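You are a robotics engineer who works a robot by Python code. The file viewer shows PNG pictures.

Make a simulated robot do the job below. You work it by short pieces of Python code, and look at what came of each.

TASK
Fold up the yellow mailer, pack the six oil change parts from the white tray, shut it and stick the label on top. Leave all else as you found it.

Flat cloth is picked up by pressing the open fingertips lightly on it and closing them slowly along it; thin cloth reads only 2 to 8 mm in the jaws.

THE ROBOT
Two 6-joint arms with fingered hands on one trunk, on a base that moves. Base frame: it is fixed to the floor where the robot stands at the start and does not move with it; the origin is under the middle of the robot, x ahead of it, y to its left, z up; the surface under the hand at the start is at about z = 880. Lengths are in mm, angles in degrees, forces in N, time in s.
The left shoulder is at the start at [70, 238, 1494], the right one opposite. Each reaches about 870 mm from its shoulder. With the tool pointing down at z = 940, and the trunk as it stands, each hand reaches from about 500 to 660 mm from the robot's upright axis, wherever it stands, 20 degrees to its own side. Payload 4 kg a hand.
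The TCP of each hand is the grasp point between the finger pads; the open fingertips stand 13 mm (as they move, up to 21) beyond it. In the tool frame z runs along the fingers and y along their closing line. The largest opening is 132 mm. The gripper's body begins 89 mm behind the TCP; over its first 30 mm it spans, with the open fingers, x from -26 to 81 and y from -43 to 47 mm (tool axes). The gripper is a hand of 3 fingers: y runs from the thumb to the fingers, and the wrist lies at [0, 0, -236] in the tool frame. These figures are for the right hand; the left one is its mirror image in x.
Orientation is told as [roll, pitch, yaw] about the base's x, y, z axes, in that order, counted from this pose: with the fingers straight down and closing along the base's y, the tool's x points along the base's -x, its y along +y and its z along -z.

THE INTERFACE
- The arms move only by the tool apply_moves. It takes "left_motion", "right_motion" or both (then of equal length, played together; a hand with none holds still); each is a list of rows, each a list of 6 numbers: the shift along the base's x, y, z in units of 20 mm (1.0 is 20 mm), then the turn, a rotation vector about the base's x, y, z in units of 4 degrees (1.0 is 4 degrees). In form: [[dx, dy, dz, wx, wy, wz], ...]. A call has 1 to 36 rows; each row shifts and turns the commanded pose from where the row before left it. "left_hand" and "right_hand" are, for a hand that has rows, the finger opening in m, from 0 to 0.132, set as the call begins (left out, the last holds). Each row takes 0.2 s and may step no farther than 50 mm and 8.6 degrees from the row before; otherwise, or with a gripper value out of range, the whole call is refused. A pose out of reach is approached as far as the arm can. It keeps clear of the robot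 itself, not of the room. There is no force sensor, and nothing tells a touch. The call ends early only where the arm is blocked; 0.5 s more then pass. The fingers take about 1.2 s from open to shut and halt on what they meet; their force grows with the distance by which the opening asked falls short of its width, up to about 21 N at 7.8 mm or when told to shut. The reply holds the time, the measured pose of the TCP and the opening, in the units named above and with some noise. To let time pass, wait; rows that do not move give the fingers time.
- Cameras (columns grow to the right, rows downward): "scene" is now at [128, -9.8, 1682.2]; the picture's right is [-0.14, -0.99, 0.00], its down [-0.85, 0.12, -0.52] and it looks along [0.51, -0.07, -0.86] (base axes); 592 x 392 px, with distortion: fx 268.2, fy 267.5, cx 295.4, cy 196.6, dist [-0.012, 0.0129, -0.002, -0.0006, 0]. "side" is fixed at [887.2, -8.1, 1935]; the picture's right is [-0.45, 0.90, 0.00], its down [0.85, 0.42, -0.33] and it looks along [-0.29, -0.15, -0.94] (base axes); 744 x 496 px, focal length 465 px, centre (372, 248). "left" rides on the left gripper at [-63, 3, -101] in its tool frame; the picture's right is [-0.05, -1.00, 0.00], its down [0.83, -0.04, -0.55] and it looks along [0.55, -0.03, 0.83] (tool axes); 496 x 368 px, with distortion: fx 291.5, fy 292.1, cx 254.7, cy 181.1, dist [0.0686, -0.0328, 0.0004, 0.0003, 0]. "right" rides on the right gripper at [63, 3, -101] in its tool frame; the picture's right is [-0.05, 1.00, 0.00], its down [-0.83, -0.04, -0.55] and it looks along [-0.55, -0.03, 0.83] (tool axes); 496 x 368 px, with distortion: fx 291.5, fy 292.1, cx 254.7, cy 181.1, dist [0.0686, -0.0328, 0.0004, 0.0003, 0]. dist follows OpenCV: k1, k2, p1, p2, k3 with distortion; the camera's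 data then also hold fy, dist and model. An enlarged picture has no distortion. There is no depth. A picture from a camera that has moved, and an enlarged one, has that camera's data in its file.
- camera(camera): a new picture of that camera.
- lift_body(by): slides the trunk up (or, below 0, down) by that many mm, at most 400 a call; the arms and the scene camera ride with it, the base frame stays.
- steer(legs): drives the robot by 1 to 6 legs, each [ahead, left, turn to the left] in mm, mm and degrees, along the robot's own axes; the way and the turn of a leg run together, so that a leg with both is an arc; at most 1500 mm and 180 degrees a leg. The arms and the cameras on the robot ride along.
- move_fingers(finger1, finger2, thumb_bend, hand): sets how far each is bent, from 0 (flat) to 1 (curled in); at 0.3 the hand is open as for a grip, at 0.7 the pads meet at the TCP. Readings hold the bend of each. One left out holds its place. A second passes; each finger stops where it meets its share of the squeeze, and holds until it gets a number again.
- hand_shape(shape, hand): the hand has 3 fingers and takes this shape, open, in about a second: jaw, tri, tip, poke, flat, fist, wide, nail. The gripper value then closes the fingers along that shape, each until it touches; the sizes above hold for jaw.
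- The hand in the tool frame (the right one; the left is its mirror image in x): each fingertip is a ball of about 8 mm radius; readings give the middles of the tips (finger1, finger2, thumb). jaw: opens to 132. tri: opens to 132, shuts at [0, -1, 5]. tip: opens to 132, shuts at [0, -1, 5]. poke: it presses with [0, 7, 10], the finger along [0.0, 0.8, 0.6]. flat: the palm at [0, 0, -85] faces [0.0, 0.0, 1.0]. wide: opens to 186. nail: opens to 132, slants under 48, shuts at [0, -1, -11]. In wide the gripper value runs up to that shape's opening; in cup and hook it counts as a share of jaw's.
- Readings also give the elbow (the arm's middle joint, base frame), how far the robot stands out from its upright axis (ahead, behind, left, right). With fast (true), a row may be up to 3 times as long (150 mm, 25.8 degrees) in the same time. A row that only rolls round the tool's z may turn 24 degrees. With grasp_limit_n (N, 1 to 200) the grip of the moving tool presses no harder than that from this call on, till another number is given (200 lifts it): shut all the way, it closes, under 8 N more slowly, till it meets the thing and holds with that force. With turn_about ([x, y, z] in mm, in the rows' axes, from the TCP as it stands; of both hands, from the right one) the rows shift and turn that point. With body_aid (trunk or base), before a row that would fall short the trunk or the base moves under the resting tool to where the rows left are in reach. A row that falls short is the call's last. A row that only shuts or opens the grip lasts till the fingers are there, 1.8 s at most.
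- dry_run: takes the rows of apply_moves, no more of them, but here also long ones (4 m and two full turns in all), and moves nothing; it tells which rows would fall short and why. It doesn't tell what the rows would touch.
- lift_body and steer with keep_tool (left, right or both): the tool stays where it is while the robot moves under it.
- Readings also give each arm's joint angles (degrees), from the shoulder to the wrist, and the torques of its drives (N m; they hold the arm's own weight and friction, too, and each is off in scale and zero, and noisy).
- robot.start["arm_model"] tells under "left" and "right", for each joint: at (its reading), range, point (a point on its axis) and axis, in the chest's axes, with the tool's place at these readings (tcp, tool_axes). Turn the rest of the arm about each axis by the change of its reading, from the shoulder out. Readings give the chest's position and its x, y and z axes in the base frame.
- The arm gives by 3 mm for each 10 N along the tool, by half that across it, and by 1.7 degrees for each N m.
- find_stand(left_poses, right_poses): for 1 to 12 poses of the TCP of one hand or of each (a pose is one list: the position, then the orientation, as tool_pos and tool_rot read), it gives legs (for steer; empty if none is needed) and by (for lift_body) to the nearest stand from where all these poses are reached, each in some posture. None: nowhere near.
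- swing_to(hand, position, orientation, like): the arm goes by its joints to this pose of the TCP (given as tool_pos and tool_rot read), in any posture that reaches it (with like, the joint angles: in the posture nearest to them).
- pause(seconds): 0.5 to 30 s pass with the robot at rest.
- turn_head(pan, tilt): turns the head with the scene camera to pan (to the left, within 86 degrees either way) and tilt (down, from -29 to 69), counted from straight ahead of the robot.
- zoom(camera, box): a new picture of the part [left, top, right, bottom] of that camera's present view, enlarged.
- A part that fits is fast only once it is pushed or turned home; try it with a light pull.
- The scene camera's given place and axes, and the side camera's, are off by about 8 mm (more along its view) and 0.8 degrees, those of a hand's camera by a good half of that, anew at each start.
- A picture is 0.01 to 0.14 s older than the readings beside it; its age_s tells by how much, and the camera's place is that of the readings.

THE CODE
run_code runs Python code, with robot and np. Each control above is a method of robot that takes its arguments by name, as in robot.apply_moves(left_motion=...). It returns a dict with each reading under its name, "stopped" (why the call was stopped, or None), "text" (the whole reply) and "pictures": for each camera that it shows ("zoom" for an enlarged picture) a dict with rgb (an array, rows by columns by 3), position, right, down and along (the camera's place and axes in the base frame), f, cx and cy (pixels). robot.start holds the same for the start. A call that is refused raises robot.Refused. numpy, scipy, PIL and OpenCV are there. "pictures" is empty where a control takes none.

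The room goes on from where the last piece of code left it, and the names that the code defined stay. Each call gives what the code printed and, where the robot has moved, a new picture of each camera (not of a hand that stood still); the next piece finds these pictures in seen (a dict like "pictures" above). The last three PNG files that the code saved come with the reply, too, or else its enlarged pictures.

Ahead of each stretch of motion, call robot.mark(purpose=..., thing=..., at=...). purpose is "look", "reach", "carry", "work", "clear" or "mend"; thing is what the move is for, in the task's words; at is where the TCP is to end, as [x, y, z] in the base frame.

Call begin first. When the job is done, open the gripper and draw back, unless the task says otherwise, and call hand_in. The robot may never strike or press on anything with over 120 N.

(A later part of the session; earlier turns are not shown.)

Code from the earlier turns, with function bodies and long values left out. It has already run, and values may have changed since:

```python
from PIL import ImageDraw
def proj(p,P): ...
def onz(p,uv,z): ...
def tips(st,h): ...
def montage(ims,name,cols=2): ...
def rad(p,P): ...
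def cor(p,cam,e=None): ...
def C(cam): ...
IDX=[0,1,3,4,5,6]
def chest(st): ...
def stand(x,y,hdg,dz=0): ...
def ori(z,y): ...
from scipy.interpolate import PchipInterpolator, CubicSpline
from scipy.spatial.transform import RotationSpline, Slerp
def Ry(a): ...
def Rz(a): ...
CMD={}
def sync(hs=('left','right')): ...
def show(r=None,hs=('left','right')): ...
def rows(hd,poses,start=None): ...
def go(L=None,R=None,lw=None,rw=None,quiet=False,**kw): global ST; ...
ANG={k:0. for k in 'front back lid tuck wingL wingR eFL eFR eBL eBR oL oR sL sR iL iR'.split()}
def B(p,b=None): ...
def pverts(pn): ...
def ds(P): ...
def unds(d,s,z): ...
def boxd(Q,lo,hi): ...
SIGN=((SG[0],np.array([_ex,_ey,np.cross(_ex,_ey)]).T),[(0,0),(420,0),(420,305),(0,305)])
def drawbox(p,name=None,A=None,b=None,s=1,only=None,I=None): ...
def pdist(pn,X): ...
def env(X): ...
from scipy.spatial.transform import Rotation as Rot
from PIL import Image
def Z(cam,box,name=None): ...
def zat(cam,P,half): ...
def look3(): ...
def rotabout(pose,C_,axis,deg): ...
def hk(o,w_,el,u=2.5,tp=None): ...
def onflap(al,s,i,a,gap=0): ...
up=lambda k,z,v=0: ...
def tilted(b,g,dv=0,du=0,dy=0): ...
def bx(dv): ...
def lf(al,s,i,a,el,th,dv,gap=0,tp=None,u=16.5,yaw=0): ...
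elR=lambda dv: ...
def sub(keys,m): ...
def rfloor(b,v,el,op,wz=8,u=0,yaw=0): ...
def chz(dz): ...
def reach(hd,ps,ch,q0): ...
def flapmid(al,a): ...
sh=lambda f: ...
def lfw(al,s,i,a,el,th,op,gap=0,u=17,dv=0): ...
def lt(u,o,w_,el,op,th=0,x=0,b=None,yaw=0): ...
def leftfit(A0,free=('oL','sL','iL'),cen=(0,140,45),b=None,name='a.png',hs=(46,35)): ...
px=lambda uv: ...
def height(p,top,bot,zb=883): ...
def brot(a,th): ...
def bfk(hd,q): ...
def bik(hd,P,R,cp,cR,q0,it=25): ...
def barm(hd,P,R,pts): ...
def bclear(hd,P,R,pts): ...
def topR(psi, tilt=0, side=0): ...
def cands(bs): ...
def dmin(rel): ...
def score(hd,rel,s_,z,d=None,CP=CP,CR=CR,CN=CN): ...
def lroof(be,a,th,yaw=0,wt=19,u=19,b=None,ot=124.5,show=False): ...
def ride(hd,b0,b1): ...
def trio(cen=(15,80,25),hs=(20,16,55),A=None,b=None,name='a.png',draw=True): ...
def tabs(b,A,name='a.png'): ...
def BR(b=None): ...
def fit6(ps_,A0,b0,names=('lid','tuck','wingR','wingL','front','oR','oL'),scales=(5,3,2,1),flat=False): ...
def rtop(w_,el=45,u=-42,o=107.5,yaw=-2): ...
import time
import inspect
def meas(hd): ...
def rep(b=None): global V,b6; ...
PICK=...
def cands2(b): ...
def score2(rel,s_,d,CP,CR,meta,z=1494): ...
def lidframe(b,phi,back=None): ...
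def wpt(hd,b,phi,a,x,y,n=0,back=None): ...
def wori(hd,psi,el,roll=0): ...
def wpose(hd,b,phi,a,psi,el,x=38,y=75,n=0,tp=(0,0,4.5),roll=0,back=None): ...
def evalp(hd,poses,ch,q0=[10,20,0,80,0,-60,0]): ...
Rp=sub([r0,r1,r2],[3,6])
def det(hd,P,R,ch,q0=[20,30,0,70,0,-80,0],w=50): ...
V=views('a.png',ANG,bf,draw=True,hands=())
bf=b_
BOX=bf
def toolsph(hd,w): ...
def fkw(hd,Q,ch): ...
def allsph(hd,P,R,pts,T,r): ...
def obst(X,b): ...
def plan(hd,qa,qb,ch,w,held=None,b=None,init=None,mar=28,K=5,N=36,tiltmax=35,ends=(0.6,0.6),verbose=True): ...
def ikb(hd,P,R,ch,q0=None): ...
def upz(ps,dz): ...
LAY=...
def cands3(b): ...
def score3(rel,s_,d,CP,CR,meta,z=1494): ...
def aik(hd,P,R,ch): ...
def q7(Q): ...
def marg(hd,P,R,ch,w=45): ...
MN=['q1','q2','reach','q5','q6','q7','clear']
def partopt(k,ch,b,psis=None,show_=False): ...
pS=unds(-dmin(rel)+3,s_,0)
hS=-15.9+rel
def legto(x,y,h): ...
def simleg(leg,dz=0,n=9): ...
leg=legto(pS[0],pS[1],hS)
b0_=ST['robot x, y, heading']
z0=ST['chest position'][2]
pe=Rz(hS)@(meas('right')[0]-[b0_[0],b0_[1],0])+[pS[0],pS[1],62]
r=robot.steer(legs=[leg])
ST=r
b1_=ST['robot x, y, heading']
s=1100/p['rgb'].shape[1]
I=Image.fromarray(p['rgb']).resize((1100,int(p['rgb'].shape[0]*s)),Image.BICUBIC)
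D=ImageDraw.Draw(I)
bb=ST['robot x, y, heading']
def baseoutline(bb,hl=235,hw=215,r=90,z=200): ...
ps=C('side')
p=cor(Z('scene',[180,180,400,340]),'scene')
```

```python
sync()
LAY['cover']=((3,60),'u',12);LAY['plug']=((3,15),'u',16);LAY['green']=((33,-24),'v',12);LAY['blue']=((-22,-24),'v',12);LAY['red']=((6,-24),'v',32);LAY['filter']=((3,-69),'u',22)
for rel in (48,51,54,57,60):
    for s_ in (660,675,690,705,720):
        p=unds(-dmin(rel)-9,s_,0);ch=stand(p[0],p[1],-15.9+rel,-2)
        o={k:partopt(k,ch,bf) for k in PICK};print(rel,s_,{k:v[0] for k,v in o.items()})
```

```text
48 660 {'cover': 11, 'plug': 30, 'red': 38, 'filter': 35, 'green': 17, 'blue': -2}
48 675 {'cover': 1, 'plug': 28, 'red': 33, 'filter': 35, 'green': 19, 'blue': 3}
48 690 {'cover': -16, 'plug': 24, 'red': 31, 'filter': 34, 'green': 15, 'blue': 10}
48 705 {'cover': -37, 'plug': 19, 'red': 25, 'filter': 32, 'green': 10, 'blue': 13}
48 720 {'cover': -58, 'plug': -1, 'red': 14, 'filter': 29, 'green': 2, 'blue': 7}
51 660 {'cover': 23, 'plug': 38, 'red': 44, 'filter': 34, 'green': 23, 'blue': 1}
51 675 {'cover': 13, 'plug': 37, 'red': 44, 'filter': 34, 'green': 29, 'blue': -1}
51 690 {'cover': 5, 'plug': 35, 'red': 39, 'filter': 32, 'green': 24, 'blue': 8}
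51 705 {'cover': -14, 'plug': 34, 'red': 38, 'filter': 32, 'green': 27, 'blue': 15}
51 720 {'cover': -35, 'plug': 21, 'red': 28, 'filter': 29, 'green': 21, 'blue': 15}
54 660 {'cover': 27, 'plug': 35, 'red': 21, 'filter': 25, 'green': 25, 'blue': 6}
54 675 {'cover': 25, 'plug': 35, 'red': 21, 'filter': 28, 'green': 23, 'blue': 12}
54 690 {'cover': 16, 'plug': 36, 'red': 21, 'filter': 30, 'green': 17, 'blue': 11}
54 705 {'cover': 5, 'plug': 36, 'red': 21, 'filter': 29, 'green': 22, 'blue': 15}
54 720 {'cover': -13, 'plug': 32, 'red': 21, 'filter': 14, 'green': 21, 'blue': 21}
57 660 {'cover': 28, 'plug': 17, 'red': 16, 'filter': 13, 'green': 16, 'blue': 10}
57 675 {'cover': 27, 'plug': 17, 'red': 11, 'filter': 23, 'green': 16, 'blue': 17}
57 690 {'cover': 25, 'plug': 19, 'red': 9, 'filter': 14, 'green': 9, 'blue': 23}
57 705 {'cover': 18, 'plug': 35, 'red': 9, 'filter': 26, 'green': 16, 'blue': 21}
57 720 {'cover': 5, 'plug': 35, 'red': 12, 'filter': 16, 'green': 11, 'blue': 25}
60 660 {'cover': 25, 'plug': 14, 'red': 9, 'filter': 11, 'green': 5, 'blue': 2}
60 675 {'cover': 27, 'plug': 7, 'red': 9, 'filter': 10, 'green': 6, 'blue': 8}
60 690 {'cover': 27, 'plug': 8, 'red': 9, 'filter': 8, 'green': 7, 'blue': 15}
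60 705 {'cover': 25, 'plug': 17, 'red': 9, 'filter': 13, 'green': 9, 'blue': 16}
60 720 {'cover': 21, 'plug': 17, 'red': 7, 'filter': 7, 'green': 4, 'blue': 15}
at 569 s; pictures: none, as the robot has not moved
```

```python
rel,s_=54,686;pS=unds(-317,s_,0);hS=-15.9+rel
leg=legto(pS[0],pS[1],hS);print(leg)
b0_=ST['robot x, y, heading']
r=robot.steer(legs=[leg]);ST=r;print(r['stopped'],r['robot x, y, heading'],r['chest position'])
b1_=ST['robot x, y, heading']
if r['stopped']: sync()
else:
    for hd in('left','right'): ride(hd,b0_,b1_)
show();print(ds(np.array([b1_[0],b1_[1],0])))
chS=chest(ST)
for k in PICK:
    print(k)
    for x in partopt(k,chS,bf,show_=True)[:3]:print('   ',x)
```

```text
[-29.4999562567701, -26.142511435473732, 12.400000000000002]
None [73.3, -297.9, 38.0] [72.5, -297.3, 1492.0]
t 570.9 stopped None base [73.3, -297.9, 38.0] chest z 1492.0
left [ 321.9  204.3 1115. ] err [-2.9  4.9  2.5] [-0.   0.  -0.1] w 40.1 q [  0.5  21.9 117.8  36.5 -84.4 -89.8] 
    tq [7.57, 4.48, 5.8, 0.01, 0.41, -0.08] tips [[-11.2, 28.2, 4.2], [12.2, 28.5, 4.3], [0.5, -28.8, 3.9]]
right [ 410.6 -148.  1129.4] err [-1.7  4.9 -0.5] [-0.1 -0.1 -0. ] w 9.3 q [-10.7  13.7 123.8  65.8 -93.8 -65.4] 
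    tq [6.04, 1.28, 5.94, 0.56, 0.17, -0.07] tips [[11.8, 11.6, 5.1], [-12.1, 12.9, 4.9], [0.1, -12.6, 3.7]]
[-314.9  690.6    0. ]
cover
    (5, 330, 180, -16, 0, 'clear', 25, 'reach', 10)
    (5, 330, 0, 16, 0, 'q6', 26, 'reach', 10)
    (5, 180, 0, 16, 0, 'clear', 14, 'reach', 10)
plug
    (37, 300, 180, -8, 0, 'clear', 39, 'box', 40)
    (37, 120, 0, 8, 0, 'clear', 44, 'box', 39)
    (36, 330, 180, -12, 0, 'clear', 41, 'box', 40)
red
    (21, 67, 270, 8, 0, 'clear', 29, 'box', 24)
    (12, 247, 90, -4, 6, 'clear', 18, 'q2', 52)
    (12, 67, 90, 8, 0, 'clear', 29, 'box', 14)
filter
    (32, 190, 0, -8, 0, 'q1', 39, 'box', 35)
    (32, 10, 180, 8, 0, 'q1', 39, 'box', 34)
    (29, 190, 180, -8, 0, 'q1', 39, 'box', 31)
green
    (19, 165, 90, -8, 0, 'reach', 21, 'reach', 47)
    (11, -15, 90, -16, -6, 'q1', 21, 'box', 23)
    (-29, 165, 270, 0, 0, 'q1', -11, 'box', -29)
blue
    (11, 66, 90, -8, 0, 'reach', 14, 'q2', 21)
    (5, 66, 270, -4, -6, 'reach', 11, 'box', 34)
    (-3, 246, 270, 16, 0, 'clear', 4, 'q2', 2)
at 571 s; pictures: scene, right, left, side
```

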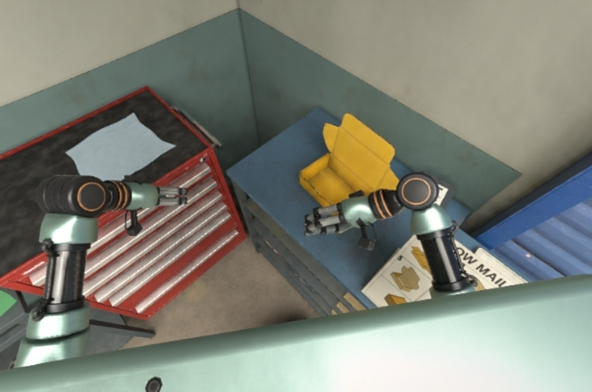

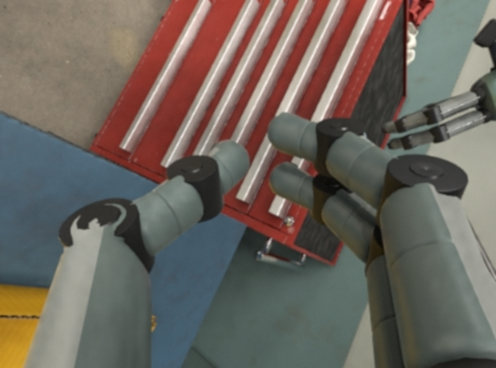

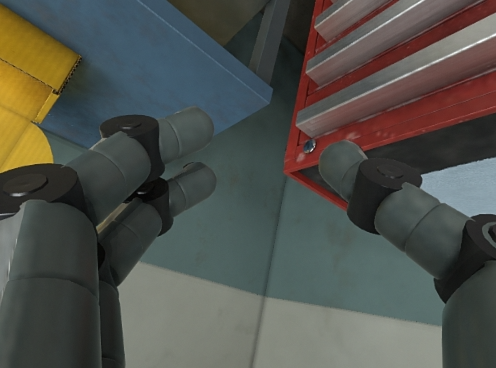

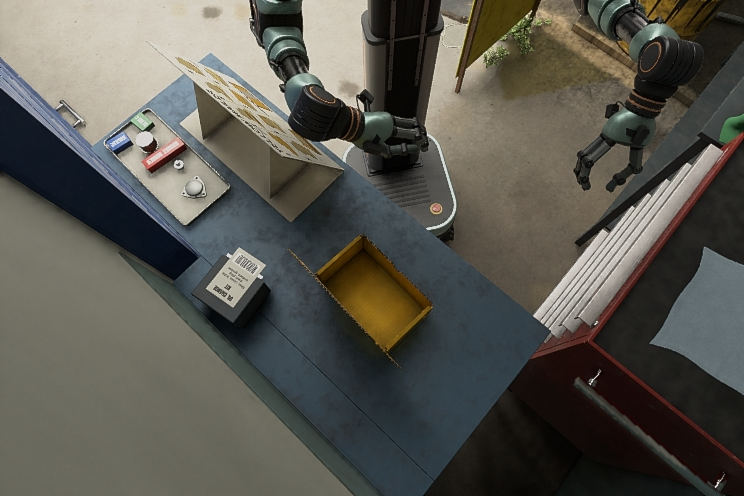

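```python
sync()
def big(p,w=744): return Image.fromarray(p['rgb']).resize((w,int(p['rgb'].shape[0]*w/p['rgb'].shape[1])),Image.BICUBIC)
def tipim(p,w=744,hands=('left','right'),extra=None):
    I=big(p,w);s=w/p['rgb'].shape[1];D=ImageDraw.Draw(I)
    for P in np.vstack([tips(ST,h) for h in hands]):
        if (P-p['position'])@p['along']>20:
            u,v=(proj(p,P)+.5)*s;r=rad(p,P)*s;D.ellipse([u-r,v-r,u+r,v+r],outline=(0,255,255))
    for X in extra or []:
        X=np.array(X,float)
        if ((X-p['position'])@p['along']).min()>20: D.line([tuple(x) for x in (proj(p,X)+.5)*s],fill=(255,0,255))
    return I
door=[[unds(412,s,z) for z in np.linspace(880,1400,8)] for s in(728,800)]+[[unds(412,s,880) for s in np.linspace(728,1168,8)]]
sg_=[np.r_[pverts(SIGN),pverts(SIGN)[:1]]]
ims=[tipim(zat('side',meas('right')[0],30)),tipim(cor(Z('side',[0,40,330,300]),'side'),extra=door+sg_),tipim(cor(Z('scene',[340,60,592,300]),'scene'),extra=door+sg_)]
p=zat('scene',B([0,0,60]),50);ims.append(drawbox(p,None,ANG,bf,744/p['rgb'].shape[1]))
montage(ims,'a.png')
```

```text
at 571 s; pictures: a.png
```

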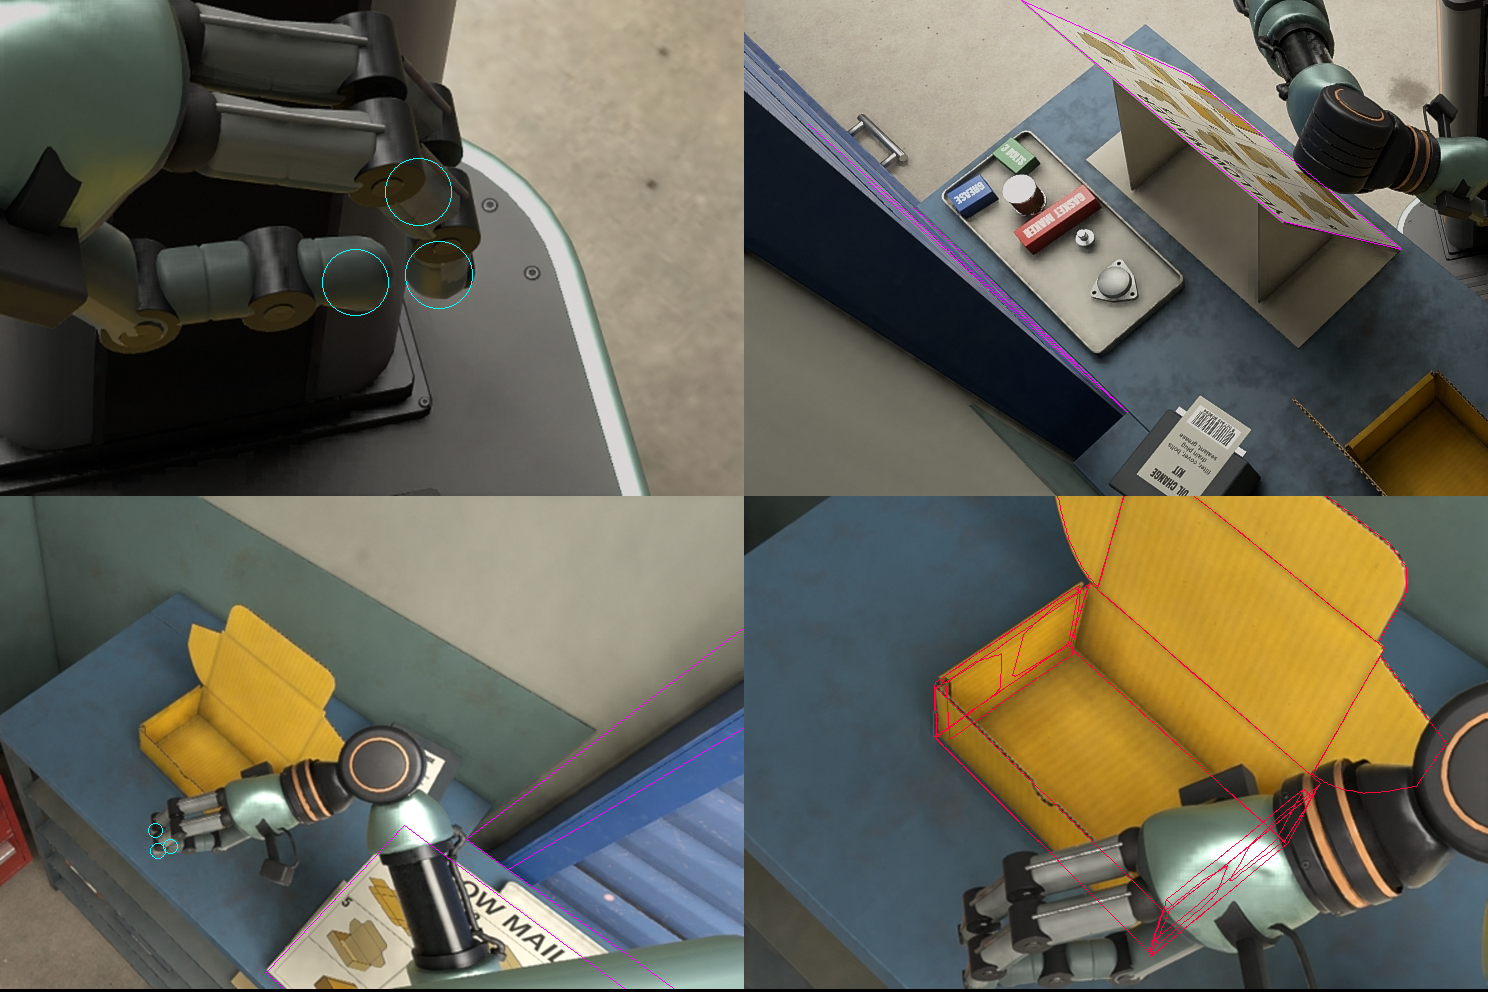

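```python
def pr(name,ps,ch=None,hd='right'):
    m,Q=marg(hd,*ps,ch or chS);print(name,ps[0].round(),'q',Q[0].round().tolist(),dict(zip(MN,m[0].round().tolist())));return q7(Q[0])
for psi,tl,sd in((165,-8,0),(165,-4,0),(-15,-4,0),(-15,-8,0),(-15,-4,-6)):
    pk=(np.array([519.4,-865,895]),topR(psi,tl,sd));print(psi,tl,sd)
    pr(' pick',pk);pr(' hov',upz(pk,45))
    pl=(B([33,-24,12],bf),topR(90+bf['yaw'],tl,sd));pr(' place',pl);pr(' hov',upz(pl,80))
```

```text
165 -8 0
 pick [ 519. -865.  895.] q [-41.0, 57.0, 32.0, 128.0, -50.0, 144.0] {'q1': 125.0, 'q2': 333.0, 'reach': 21.0, 'q5': 182.0, 'q6': 114.0, 'q7': 140.0, 'clear': 36.0}
 hov [ 519. -865.  940.] q [-65.0, 67.0, 49.0, 151.0, -42.0, 143.0] {'q1': 6.0, 'q2': 384.0, 'reach': 71.0, 'q5': 67.0, 'q6': 89.0, 'q7': 144.0, 'clear': 74.0}
 place [ 692. -150.  895.] q [33.0, -0.0, 42.0, -7.0, -71.0, -29.0] {'q1': 495.0, 'q2': 50.0, 'reach': 47.0, 'q5': 784.0, 'q6': 176.0, 'q7': 714.0, 'clear': 74.0}
 hov [ 692. -150.  975.] q [29.0, -0.0, 64.0, -7.0, -88.0, -31.0] {'q1': 473.0, 'q2': 50.0, 'reach': 134.0, 'q5': 786.0, 'q6': 135.0, 'q7': 703.0, 'clear': 80.0}
165 -4 0
 pick [ 519. -865.  895.] q [-47.0, 59.0, 40.0, 125.0, -44.0, 152.0] {'q1': 95.0, 'q2': 343.0, 'reach': 43.0, 'q5': 196.0, 'q6': 95.0, 'q7': 99.0, 'clear': 35.0}
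 hov [ 519. -865.  940.] q [-70.0, 70.0, 55.0, 151.0, -35.0, 148.0] {'q1': -20.0, 'q2': 385.0, 'reach': 93.0, 'q5': 67.0, 'q6': 70.0, 'q7': 121.0, 'clear': 71.0}
 place [ 692. -150.  895.] q [36.0, 1.0, 37.0, -2.0, -71.0, -31.0] {'q1': 508.0, 'q2': 57.0, 'reach': 35.0, 'q5': 808.0, 'q6': 177.0, 'q7': 703.0, 'clear': 72.0}
 hov [ 692. -150.  975.] q [30.0, 2.0, 61.0, -2.0, -89.0, -32.0] {'q1': 482.0, 'q2': 58.0, 'reach': 120.0, 'q5': 810.0, 'q6': 129.0, 'q7': 699.0, 'clear': 74.0}
-15 -4 0
 pick [ 519. -865.  895.] q [-53.0, 62.0, 51.0, 111.0, -36.0, -9.0] {'q1': 65.0, 'q2': 358.0, 'reach': 80.0, 'q5': 266.0, 'q6': 71.0, 'q7': 817.0, 'clear': 27.0}
 hov [ 519. -865.  940.] q [-78.0, 77.0, 63.0, 145.0, -25.0, -19.0] {'q1': -60.0, 'q2': 352.0, 'reach': 132.0, 'q5': 97.0, 'q6': 39.0, 'q7': 766.0, 'clear': 58.0}
 place [ 692. -150.  895.] q [36.0, 1.0, 37.0, -2.0, -71.0, -31.0] {'q1': 508.0, 'q2': 57.0, 'reach': 35.0, 'q5': 808.0, 'q6': 177.0, 'q7': 703.0, 'clear': 72.0}
 hov [ 692. -150.  975.] q [30.0, 2.0, 61.0, -2.0, -89.0, -32.0] {'q1': 482.0, 'q2': 58.0, 'reach': 120.0, 'q5': 810.0, 'q6': 129.0, 'q7': 699.0, 'clear': 74.0}
-15 -8 0
 pick [ 519. -865.  895.] q [-54.0, 63.0, 55.0, 101.0, -34.0, 2.0] {'q1': 59.0, 'q2': 363.0, 'reach': 95.0, 'q5': 316.0, 'q6': 67.0, 'q7': 848.0, 'clear': 23.0}
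 hov [ 519. -865.  940.] q [-81.0, 80.0, 66.0, 137.0, -21.0, -8.0] {'q1': -74.0, 'q2': 337.0, 'reach': 148.0, 'q5': 136.0, 'q6': 27.0, 'q7': 821.0, 'clear': 52.0}
 place [ 692. -150.  895.] q [33.0, -0.0, 42.0, -7.0, -71.0, -29.0] {'q1': 495.0, 'q2': 50.0, 'reach': 47.0, 'q5': 784.0, 'q6': 176.0, 'q7': 714.0, 'clear': 74.0}
 hov [ 692. -150.  975.] q [29.0, -0.0, 64.0, -7.0, -88.0, -31.0] {'q1': 473.0, 'q2': 50.0, 'reach': 134.0, 'q5': 786.0, 'q6': 135.0, 'q7': 703.0, 'clear': 80.0}
-15 -4 -6
 pick [ 519. -865.  895.] q [-43.0, 60.0, 43.0, 105.0, -48.0, -11.0] {'q1': 115.0, 'q2': 349.0, 'reach': 49.0, 'q5': 297.0, 'q6': 107.0, 'q7': 803.0, 'clear': 38.0}
 hov [ 519. -865.  940.] q [-66.0, 72.0, 56.0, 128.0, -39.0, -11.0] {'q1': -1.0, 'q2': 374.0, 'reach': 100.0, 'q5': 182.0, 'q6': 80.0, 'q7': 804.0, 'clear': 61.0}
 place [ 692. -150.  895.] q [50.0, 0.0, 11.0, -7.0, -64.0, -28.0] {'q1': 580.0, 'q2': 50.0, 'reach': -1.0, 'q5': 784.0, 'q6': 156.0, 'q7': 719.0, 'clear': 84.0}
 hov [ 692. -150.  975.] q [36.0, 0.0, 52.0, -6.0, -91.0, -32.0] {'q1': 509.0, 'q2': 51.0, 'reach': 83.0, 'q5': 788.0, 'q6': 121.0, 'q7': 702.0, 'clear': 88.0}
at 571 s; pictures: none, as the robot has not moved
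```

```python
OBJ={'green':dict(c=np.array([519.4,-865,883.]),yaw=-15,h=(16.8,24,18)),'blue':dict(c=np.array([594.5,-882.8,883.]),yaw=66,h=(16.8,24.3,18.3)),'red':dict(c=np.array([574.8,-757.1,883.]),yaw=67,h=(15,55,22.4)),
 'filter':dict(c=np.array([565.6,-816,883.]),r=23,H=31),'plug':dict(c=np.array([582.9,-708.6,883.]),r=13,H=24),'cover':dict(c=np.array([619.8,-640.4,883.]),r=30,H=17)}
def odist(o,X):
    L=X-o['c']
    if 'r' in o: q=np.c_[np.hypot(L[:,0],L[:,1])-o['r'],abs(L[:,2]-o['H']/2)-o['H']/2];return np.linalg.norm(np.maximum(q,0),axis=1)+np.minimum(q.max(1),0)
    h=o['h'];return boxd(L@Rz(o['yaw']),(-h[0],-h[1],0),(h[0],h[1],h[2]))
SKIP=set()
def obst(X,b):
    sh_=X.shape[:-1];X=X.reshape(-1,3);Q=ds(X);L=(X-b['c'])@BR(b)
    o=dict(sign=pdist(SIGN,X)-2,wall=np.minimum(503-Q[:,0],boxd(Q,(412,740,0),(600,3000,3000))),disp=boxd(Q,(330,540,870),(490,690,962)),tray=boxd(Q,(225,795,870),(392,1146,895)),table=boxd(Q,(0,0,840),(500,1168,880)),
           stand=boxd(Q,(100,690,870),(190,990,1000)),body=boxd(L,(-74,-116,-3),(78,116,72)))
    Lr=(L-[76.6,0,68])@Ry(90-ANG['back']-ANG['lid']);o['lid']=np.minimum(boxd(Lr,(-2,-103,0),(2,103,193)),boxd(Lr,(-2,-163,0),(2,163,120)))
    ob=[odist(v,X) for k,v in OBJ.items() if k not in SKIP];o['parts']=np.min(ob,0)
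    return {k:v.reshape(sh_) for k,v in o.items()}
def seq(P,R,Q=None,vmax=42,v0=(12,8),acc=.38,w=7.5,jq=10):
    P=np.array(P);Rs=Rot.from_matrix(np.array(R));dl=np.linalg.norm(np.diff(P,axis=0),axis=1);da=np.degrees((Rs[1:]*Rs[:-1].inv()).magnitude())
    s=np.cumsum(dl)-dl/2;v=np.minimum(vmax,np.minimum(v0[0]+acc*s,v0[1]+acc*(dl.sum()-s)))
    dt=np.maximum(dl/v,da/w)
    if Q is not None: dt=np.maximum(dt,np.abs(np.diff(Q,axis=0))[:,:5].max(1)/jq)
    t=np.r_[0,np.cumsum(np.maximum(dt,1e-4))];n=int(np.ceil(t[-1]));tt=np.minimum(np.linspace(0,t[-1],n+1)[1:],t[-1]);sl=Slerp(t,Rs)
    return [(np.array([np.interp(x,t,P[:,i]) for i in range(3)]),sl(x).as_matrix()) for x in tt]
def line(a,b,n=20):
    t=np.linspace(0,1,n);return a[0]+t[:,None]*(b[0]-a[0]),Slerp([0,1],Rot.from_matrix([a[1],b[1]]))(t).as_matrix()
def fix(P,R,a,b):
    t=np.linspace(0,1,len(P))[:,None];P=P+(1-t)*(a[0]-P[0])+t*(b[0]-P[-1])
    ra=Rot.from_matrix(a[1]@R[0].T).as_rotvec();rb=Rot.from_matrix(b[1]@R[-1].T).as_rotvec()
    return P,Rot.from_rotvec((1-t)*ra+t*rb).as_matrix()@R
def transit(a,b,w,held=None,hd='right',ch=None,**kw):
    ch=ch or chest(ST);qa=q7(aik(hd,*a,ch)[0][0]);qb=q7(aik(hd,*b,ch)[0][0])
    Q,P,R,c=plan(hd,qa,qb,ch,w,held=held,**kw);P,R=fix(P,R,a,b);return P,R
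def cat(*segs):
    P=np.concatenate([s[0][(1 if i else 0):] for i,s in enumerate(segs)]);R=np.concatenate([s[1][(1 if i else 0):] for i,s in enumerate(segs)]);return P,R
def lean(ps,deg,az):
    # lean the wrist towards azimuth az, about the TCP
    a=np.radians(az);return (ps[0],Rot.from_rotvec(np.array([-np.sin(a),np.cos(a),0])*deg,degrees=True).as_matrix()@ps[1])
pk=(np.array([519.4,-865,895]),topR(165,-6))
for dg in(5,8,12):
    for az in(-60,-30,0): pr(f'{dg} {az}',lean(upz(pk,48),dg,az))
```

```text
5 -60 [ 519. -865.  943.] q [-58.0, 65.0, 42.0, 143.0, -51.0, 146.0] {'q1': 42.0, 'q2': 375.0, 'reach': 48.0, 'q5': 106.0, 'q6': 116.0, 'q7': 132.0, 'clear': 70.0}
5 -30 [ 519. -865.  943.] q [-58.0, 66.0, 44.0, 140.0, -50.0, 149.0] {'q1': 38.0, 'q2': 381.0, 'reach': 54.0, 'q5': 121.0, 'q6': 113.0, 'q7': 113.0, 'clear': 65.0}
5 0 [ 519. -865.  943.] q [-62.0, 68.0, 48.0, 140.0, -46.0, 153.0] {'q1': 20.0, 'q2': 391.0, 'reach': 68.0, 'q5': 122.0, 'q6': 101.0, 'q7': 96.0, 'clear': 65.0}
8 -60 [ 519. -865.  943.] q [-48.0, 62.0, 33.0, 136.0, -59.0, 144.0] {'q1': 89.0, 'q2': 362.0, 'reach': 25.0, 'q5': 141.0, 'q6': 142.0, 'q7': 138.0, 'clear': 62.0}
8 -30 [ 519. -865.  943.] q [-50.0, 64.0, 37.0, 132.0, -57.0, 150.0] {'q1': 80.0, 'q2': 370.0, 'reach': 34.0, 'q5': 161.0, 'q6': 136.0, 'q7': 108.0, 'clear': 53.0}
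8 0 [ 519. -865.  943.] q [-57.0, 67.0, 45.0, 132.0, -51.0, 156.0] {'q1': 47.0, 'q2': 385.0, 'reach': 56.0, 'q5': 162.0, 'q6': 117.0, 'q7': 78.0, 'clear': 54.0}
12 -60 [ 519. -865.  943.] q [-26.0, 59.0, 11.0, 120.0, -73.0, 137.0] {'q1': 200.0, 'q2': 345.0, 'reach': -7.0, 'q5': 221.0, 'q6': 184.0, 'q7': 173.0, 'clear': 50.0}
12 -30 [ 519. -865.  943.] q [-33.0, 61.0, 22.0, 118.0, -69.0, 148.0] {'q1': 163.0, 'q2': 355.0, 'reach': 6.0, 'q5': 231.0, 'q6': 171.0, 'q7': 122.0, 'clear': 38.0}
12 0 [ 519. -865.  943.] q [-48.0, 65.0, 39.0, 121.0, -59.0, 159.0] {'q1': 91.0, 'q2': 375.0, 'reach': 38.0, 'q5': 214.0, 'q6': 140.0, 'q7': 65.0, 'clear': 38.0}
at 571 s; pictures: none, as the robot has not moved
```

```python
pk=(np.array([519.4,-865,895]),topR(-15,-2));pr('pick',pk)
hv=lean(upz(pk,50),14,-65);pr('hover',hv)
SKIP=set();t0=time.time()
P,R=transit(CMD['right'],hv,50,tiltmax=60,ends=(0,0.5),mar=35)
print(time.time()-t0);Q=aik('right',P,R,chS)[0];print(np.c_[ds(P[::10]),Q[::10]].round().astype(int))
Rp=seq(P,R,Q,v0=(18,14),vmax=46,w=8);print(len(Rp));print(robot.dry_run(right_motion=rows('right',Rp))['text'][:600])
```

```text
pick [ 519. -865.  895.] q [-52.0, 61.0, 49.0, 115.0, -37.0, -14.0] {'q1': 70.0, 'q2': 355.0, 'reach': 71.0, 'q5': 244.0, 'q6': 75.0, 'q7': 790.0, 'clear': 29.0}
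hover [ 519. -865.  945.] q [-46.0, 63.0, 34.0, 129.0, -61.0, -31.0] {'q1': 99.0, 'q2': 367.0, 'reach': 25.0, 'q5': 176.0, 'q6': 147.0, 'q7': 706.0, 'clear': 48.0}
cost 440 len 874 zmax 1193 tilt 53 qmin [-61.0, 13.0, 34.0, 65.0, -104.0, -66.0] qmax [2.0, 92.0, 124.0, 129.0, -60.0, 38.0]
    sign:f2tip:32@0.24 wall:wrist:35@0.86 tray:f2tip:31@1.00 stand:f1tip:35@0.71 parts:f1tip:26@1.00
7.0293214321136475
[[ -32  454 1129  -10   13  123   65  -94  -66]
 [  26  499 1150   -4   30  124   75  -98  -33]
 [  85  545 1170    0   45  122   83 -102    1]
 [ 137  594 1187    1   59  119   90 -104   28]
 [ 179  645 1192   -2   70  115   93 -104   37]
 [ 210  699 1178  -10   80  111   94 -101   27]
 [ 233  755 1150  -22   89  106   94  -95    4]
 [ 248  812 1114  -31   90  102   89  -92  -19]
 [ 255  867 1075  -39   89   96   85  -87  -35]
 [ 254  923 1037  -50   90   91   86  -76  -40]
 [ 247  979 1005  -56   87   84   87  -70  -38]
 [ 237 1032  983  -60   82   76   92  -64  -32]
 [ 229 1075  971  -61   78   67  100  -61  -25]
 [ 233 1103  965  -59   73   56  111  -60  -21]
 [ 250 1116  958  -54   68   44  122  -60  -23]]
37
Traceback (most recent call last):
  File "code390", line 6, in <module>
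    Rp=seq(P,R,Q,v0=(18,14),vmax=46,w=8);print(len(Rp));print(robot.dry_run(right_motion=rows('right',Rp))['text'][:600])
                                                              ~~~~~~~~~~~~~^^^^^^^^^^^^^^^^^^^^^^^^^^^^^^^
Refused: the rows must be a list of 1 to 36 entries
at 571 s; pictures: none, as the robot has not moved
```

```python
src=inspect.getsource(plan).replace('lo[2]=28;hi[4]=-22','lo[2]=28;hi[4]=-22;hi[1]=77');exec(src);PLANSRC=src
def dry2(Rp,hd='right'):
    # dry-run up to 36 rows (thinned if more)
    if len(Rp)>36: Rp=[Rp[int(round(i))] for i in np.linspace(0,len(Rp)-1,36)]
    print(robot.dry_run(**{hd+'_motion':rows(hd,Rp)})['text'][:500])
for init in (None,[30,-25,-20,-50,0,0]):
    P,R=transit(CMD['right'],hv,50,tiltmax=60,ends=(0,0.5),mar=35,init=init)
    Q=aik('right',P,R,chS)[0];print(np.c_[ds(P[::15]),Q[::15]].round().astype(int))
    Rp=seq(P,R,Q,v0=(18,14),vmax=46,w=8);print(len(Rp));dry2(Rp)
```

```text
cost 11095 len 1246 zmax 1338 tilt 76 qmin [-48.0, 12.0, 33.0, 65.0, -113.0, -130.0] qmax [26.0, 84.0, 126.0, 135.0, -61.0, 130.0]
    sign:f1:-13@0.59 wall:wrist:22@0.62 tray:f2tip:31@1.00 stand:f2tip:26@0.65 parts:f1tip:26@1.00
[[ -32  454 1129  -10   13  123   65  -94  -66]
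 [   1  426 1239   11   14  124   72 -110   26]
 [  64  417 1329   26   28  116   91 -105  111]
 [ 110  513 1308   17   50  107  115 -103  121]
 [ 108  680 1248  -11   72  101  133 -110   50]
 [ 107  816 1191  -39   85   93  131 -112  -45]
 [ 157  957 1074  -48   80   80  102  -99 -112]
 [ 209 1093  989  -46   69   65   78  -83 -128]
 [ 175 1141  957  -46   63   48   90  -76  -78]
 [ 206 1104  963  -48   63   35  126  -75  -11]]
74
right hand would fall short: row 18, 19, 20 (row 18: the arm can't take that pose from this posture; short by 35.0 mm and 16.0 degrees; another posture of the arm reaches the last pose; with body_aid the robot looks for a place from which the rows are in reach)
right fingertips at the last pose, as now bent (base frame): [[532.0, -856.0, 940.0], [526.0, -879.0, 937.0], [505.0, -861.0, 943.0]]
cost 1442 len 982 zmax 1157 tilt 53 qmin [-56.0, 13.0, 34.0, 36.0, -111.0, -122.0] qmax [2.0, 78.0, 128.0, 129.0, -61.0, 97.0]
    sign:th:33@0.89 wall:wrist:28@0.96 tray:f2tip:31@1.00 stand:thtip:26@0.90 lid:f2tip:30@0.61 parts:f1tip:24@0.99
[[ -32  454 1129  -10   13  123   65  -94  -66]
 [   9  456 1143   -6   21  123   67  -94  -91]
 [  54  461 1156    1   25  122   66 -100 -112]
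 [ 102  455 1147    0   28  123   57  -94 -121]
 [ 151  456 1132   -8   31  127   42  -77 -112]
 [ 191  479 1120  -12   37  127   36  -71  -69]
 [ 242  548 1102   -5   47  118   47  -87    7]
 [ 264  681 1112   -2   59  105   64 -107   77]
 [ 240  848 1082  -23   73   96   74 -107   94]
 [ 192 1021 1016  -52   78   78   87  -85   48]]
55
every row is in reach
right fingertips at the last pose, as now bent (base frame): [[532.0, -856.0, 941.0], [526.0, -879.0, 937.0], [505.0, -861.0, 944.0]]
at 571 s; pictures: scene, side
```

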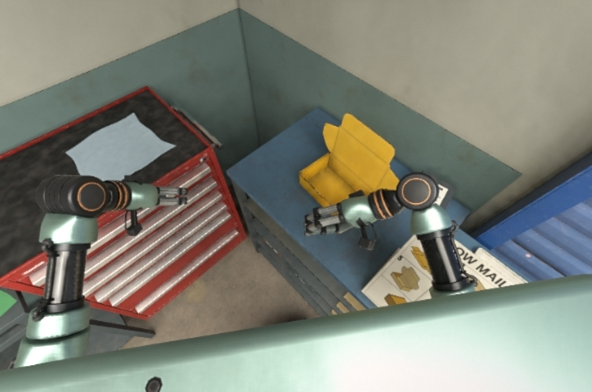

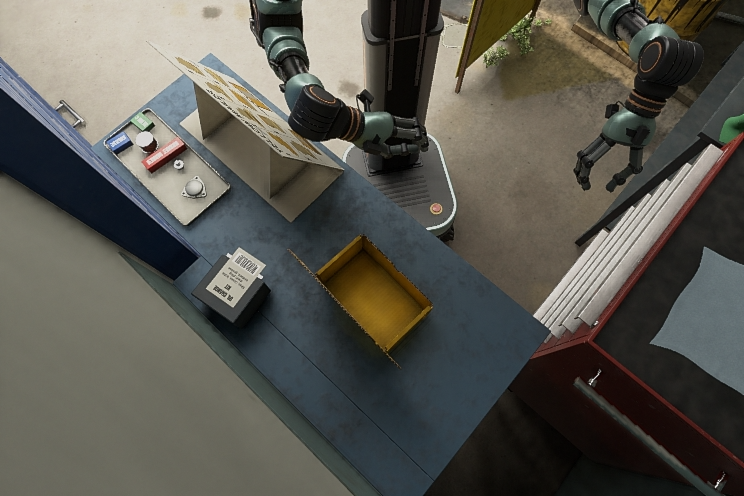

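```python
src=PLANSRC.replace("    def Qs(x,M=M)","    if Q0 is not None:\n        Qi=np.array([np.interp(t,np.linspace(0,1,len(Q0)),Q0[:,i]) for i in range(6)]).T\n        x0=np.linalg.lstsq(M[:,1:-1],Qi-M[:,:1]*qa-M[:,-1:]*qb,rcond=None)[0]\n    def Qs(x,M=M)").replace("verbose=True)","verbose=True,Q0=None)").replace("np.diff(Q,axis=0).ravel()*.25","(np.diff(Q,axis=0)*[.25,.25,.25,.25,.25,.6]).ravel()").replace("max_nfev=60","max_nfev=80").replace("t*120","t*200").replace("(1-t)*120","(1-t)*200")
src=src.replace("(1-t)*200","(1-t)*200");exec(src);PLANSRC2=src
def transit(a,b,w,via=(),held=None,hd='right',ch=None,**kw):
    ch=ch or chest(ST);qa=q7(aik(hd,*a,ch)[0][0]);qb=q7(aik(hd,*b,ch)[0][0]);Q0=None
    if via:
        pts=[a[0]]+[unds(*v[:3]) for v in via]+[b[0]];wr=[a[0]-236*a[1][:,2]]+[unds(v[0]+v[3],v[1]+v[4],v[2]+230) for v in via]+[b[0]-236*b[1][:,2]]
        s=np.r_[0,np.cumsum(np.linalg.norm(np.diff(pts,axis=0),axis=1))];s/=s[-1];t=np.linspace(0,1,40)
        P=PchipInterpolator(s,pts)(t);W=PchipInterpolator(s,wr)(t);R=np.array([ori(p-w_,[1,0,0]) for p,w_ in zip(P,W)])
        Q0=aik(hd,P,R,ch)[0];Q0[:,5]=qa[6]+(qb[6]-qa[6])*t
    Q,P,R,c=plan(hd,qa,qb,ch,w,held=held,Q0=Q0,**kw);return fix(P,R,a,b)
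t0=time.time()
P,R=transit(CMD['right'],hv,50,via=[(130,510,1060,30,30),(262,620,1010,10,0),(300,780,985,15,0),(290,960,965,35,0)],tiltmax=60,ends=(0,0.5),mar=32,K=6)
Q=aik('right',P,R,chS)[0];print(time.time()-t0);print(np.c_[ds(P[::12]),Q[::12]].round().astype(int))
Rp=seq(P,R,Q,v0=(18,14),vmax=46,w=8);print(len(Rp));dry2(Rp)
```

```text
cost 269 len 841 zmax 1129 tilt 53 qmin [-58.0, 13.0, 34.0, 65.0, -100.0, -66.0] qmax [-1.0, 77.0, 123.0, 144.0, -51.0, -31.0]
    sign:th:31@0.24 wall:wrist:32@0.53 tray:f2tip:31@1.00 stand:th:32@0.77 parts:f1tip:25@0.99
10.50351095199585
[[ -32  454 1129  -10   13  123   65  -94  -66]
 [  26  483 1120   -5   24  120   68  -98  -64]
 [  83  515 1111   -2   34  115   71 -100  -63]
 [ 139  553 1102   -1   43  109   75 -100  -61]
 [ 188  595 1090   -4   52  103   79  -95  -60]
 [ 225  641 1070  -10   61   98   84  -87  -58]
 [ 246  690 1038  -21   69   94   91  -74  -56]
 [ 251  744 1002  -34   74   89  100  -61  -54]
 [ 250  806  973  -45   77   82  114  -53  -51]
 [ 254  876  958  -53   77   73  131  -51  -48]
 [ 264  949  958  -58   75   62  142  -54  -45]
 [ 269 1020  967  -58   72   51  144  -60  -40]
 [ 271 1088  960  -51   67   39  135  -63  -34]]
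24
every row is in reach
right fingertips at the last pose, as now bent (base frame): [[532.0, -856.0, 940.0], [526.0, -879.0, 937.0], [505.0, -862.0, 943.0]]
at 571 s; pictures: scene, side
```

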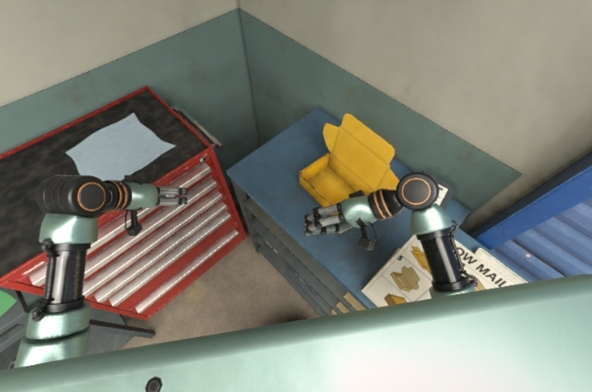

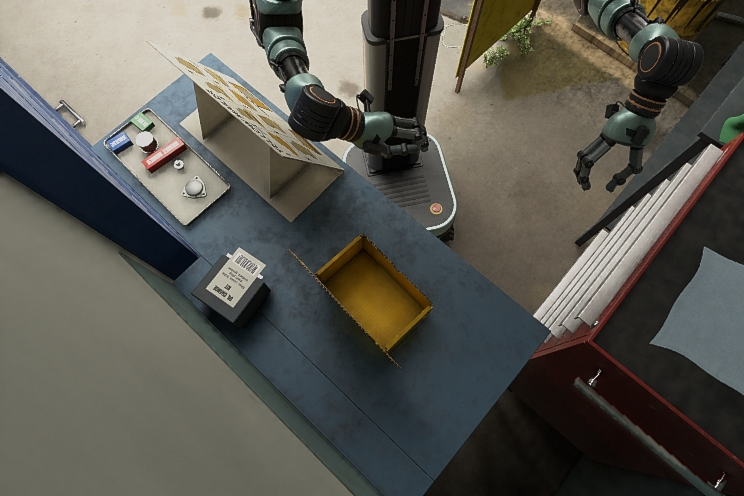

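```python
ps=C('side');p=cor(Z('side',[170,50,350,230]),'side')
fins=[[unds(d,s,z) for d,z in((20,883),(165,883),(165,1140))] for s in(705,975)]
tipim(p,900,extra=fins).save('a.png')
for uv in((271,196),(203,138)): print(ds(onz(ps,uv,883)))
```

```text
[190.1 714.9 883. ]
[192.7 968.1 883. ]
at 571 s; pictures: a.png
```

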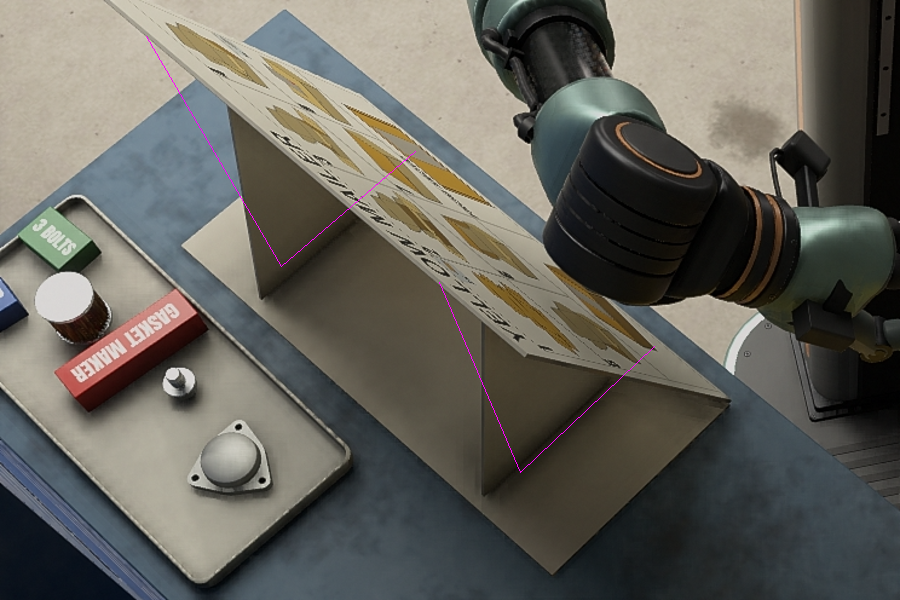

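```python
Rp=seq(P,R,Q,v0=(16,14),vmax=44,w=7.5)
robot.mark(purpose='reach',thing='green box of bolts',at=[float(x) for x in pk[0]])
go(R=Rp,rw=50,grasp_limit_n=12)
def objlines(o):
    if 'r' in o:
        a=np.linspace(0,2*np.pi,25);return [o['c']+np.c_[o['r']*np.cos(a),o['r']*np.sin(a),0*a+z] for z in(0,o['H'])]
    h=o['h'];return [o['c']+np.array([[x*h[0],y*h[1],h[2]] for x,y in((1,1),(-1,1),(-1,-1),(1,-1),(1,1))])@Rz(o['yaw']).T]
def looktray(k,name='a.png',hf=22):
    global V
    ex=[l for o in OBJ.values() for l in objlines(o)];V={'right':C('right'),'side':zat('side',OBJ[k]['c'],hf)}
    montage([tipim(V[c],744,('right',),ex) for c in V],name)
looktray('green',hf=45)
```

```text
t 577.3 stopped None base [73.3, -297.9, 38.0] chest z 1491.8
right [ 518.4 -864.4  943. ] err [-1.   0.6 -2. ] [-0.  -0.  -0.2] w 50.4 q [-47.9  63.3  35.  129.9 -59.8 -30.7] 
    tq [-4.39, 12.56, -3.48, 0.17, -0.13, 0.0] tips [[12.3, 32.6, 4.5], [-10.6, 33.1, 5.0], [0.1, -34.3, 4.0]]
at 577 s; pictures: scene, right, side, a.png
```

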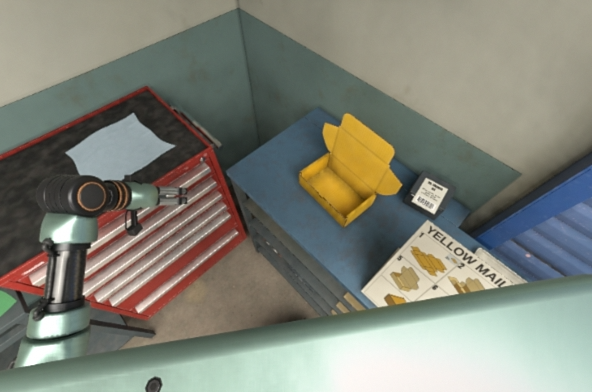

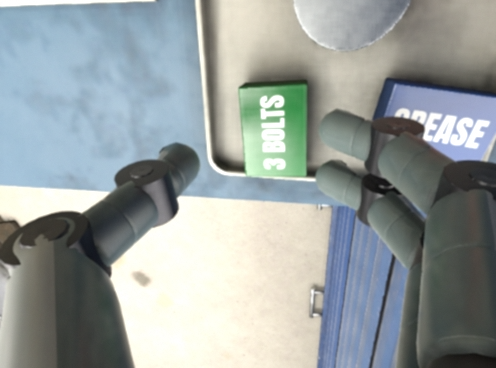

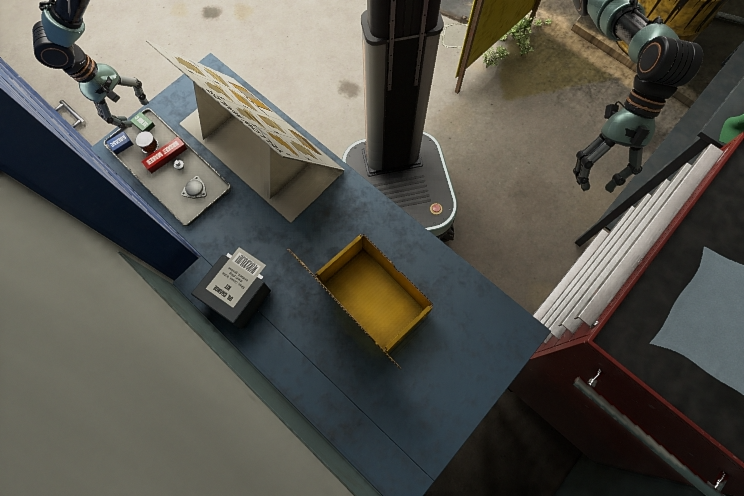

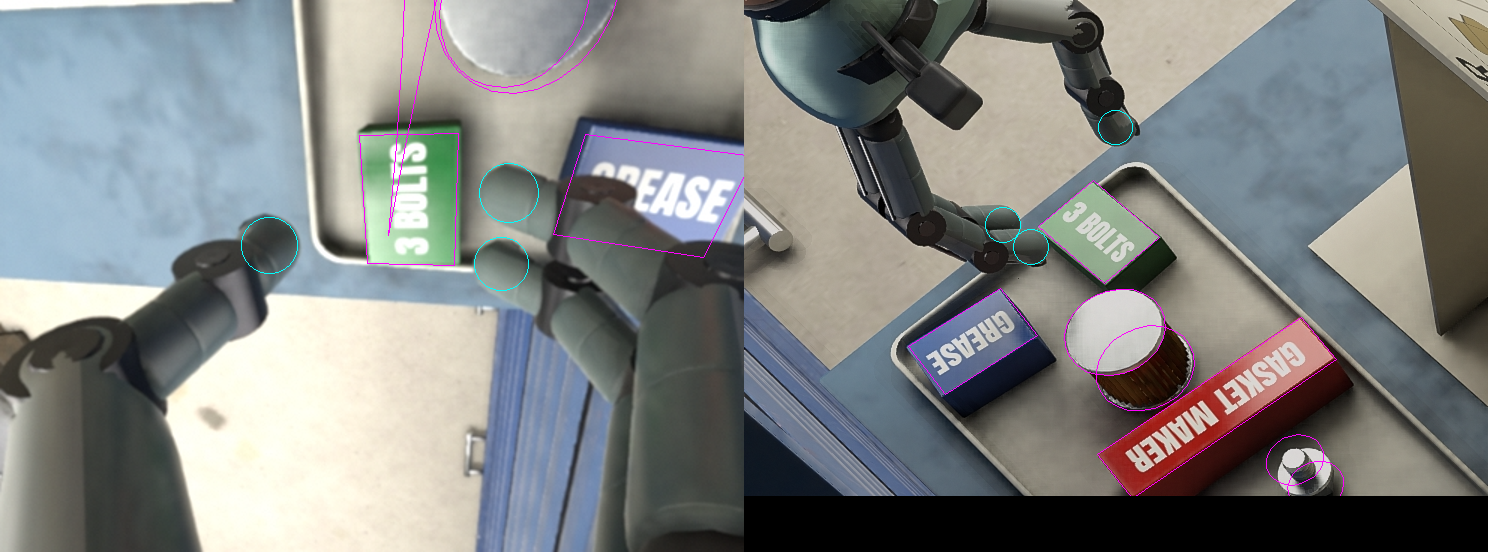

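```python
pz=cor(Z('right',[170,40,496,282]),'right');ps_=cor(Z('side',[98,100,168,170]),'side')
def rim(z,d0=231,d1=387,s1=1142,s0=800,r=14):
    o=[]
    for (cd,cs,a0) in((d1-r,s1-r,0),(d0+r,s1-r,90),(d0+r,s0+r,180),(d1-r,s0+r,270)):
        for a in np.radians(np.linspace(a0,a0+90,6)): o.append(unds(cd+r*np.cos(a),cs+r*np.sin(a),z))
    o=np.array(o+o[:1]);return [a+np.linspace(0,1,3)[:,None]*(b-a) for a,b in zip(o,o[1:])]
def dens(L,n=12): return [s for l in L for s in [np.array([a+(b-a)*t0_,a+(b-a)*(t0_+1/n)]) for a,b in zip(l,l[1:]) for t0_ in np.arange(n)/n]]
ex=dens(rim(892),4)
montage([tipim(pz,744,('right',),ex),tipim(ps_,744,('right',),ex)],'a.png')
for k in('green','blue'): print(k,ds(OBJ[k]['c']),ds(objlines(OBJ[k])[0])[:4,:2].round())
```

```text
green [ 269.5 1113.8  883. ] [[ 286. 1090.]
 [ 252. 1090.]
 [ 253. 1138.]
 [ 287. 1138.]]
blue [ 346.6 1110.3  883. ] [[ 325. 1090.]
 [ 320. 1124.]
 [ 368. 1130.]
 [ 373. 1097.]]
at 577 s; pictures: a.png
```

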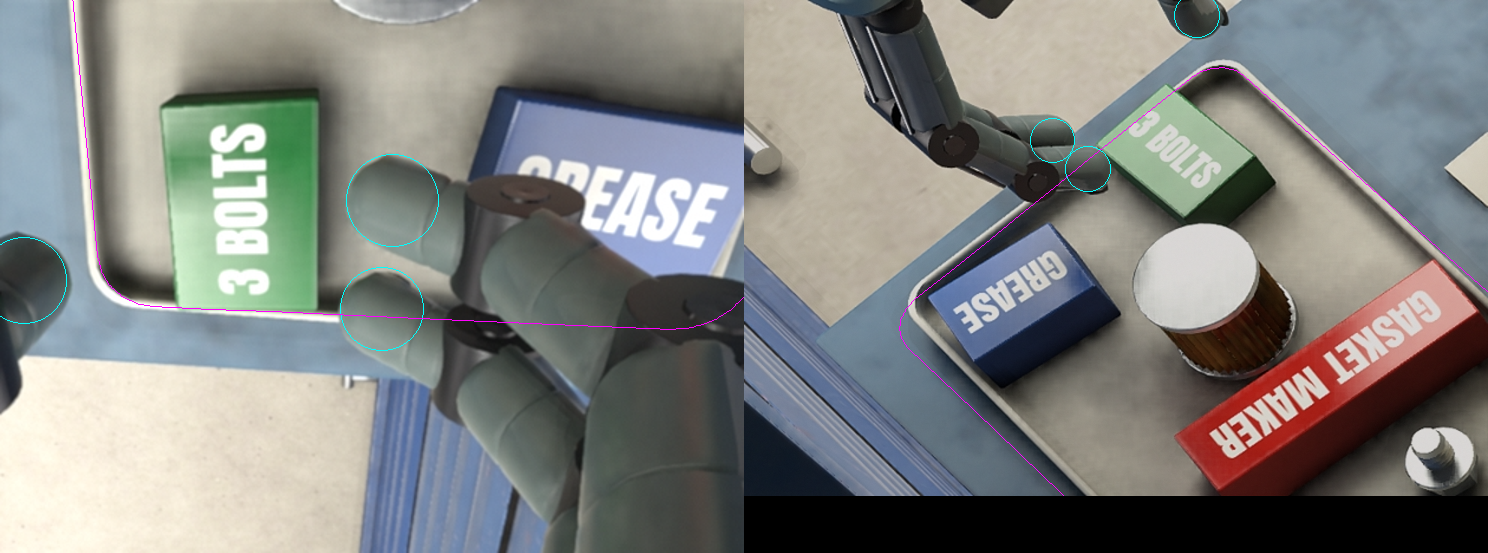

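```python
pk=(unds(271.5,1113,900),topR(-15,-2))
mid_=lean(upz(pk,18),3,-65)
P,R=cat(line(CMD['right'],mid_),line(mid_,pk));Q=aik('right',P,R,chS)[0];print(Q.min(0),Q.max(0))
Rp=seq(P,R,Q,v0=(10,5),w=5)
go(R=Rp,rw=45)
print(ds(tips(ST,'right')))
looktray('green',hf=25)
```

```text
[-57.8  62.1  33.6 116.8 -61.  -30.8] [-46.2  65.2  50.6 130.7 -36.6 -13.6]
t 578.7 stopped None base [73.3, -297.9, 38.0] chest z 1491.8
right [ 521.8 -864.2  899.9] err [ 0.3  0.6 -0.1] [-0.1 -0.2 -0.2] w 44.7 q [-55.3  62.3  51.6 117.7 -35.2 -13.3] 
    tq [-5.03, 9.01, -2.81, -0.02, -0.25, -0.06] tips [[12.5, 30.6, 5.3], [-13.0, 30.2, 5.3], [-0.1, -30.7, 3.9]]
[[ 302.1 1099.7  894.3]
 [ 302.  1125.2  895.2]
 [ 240.9 1113.   895.9]]
at 579 s; pictures: scene, right, side, a.png
```

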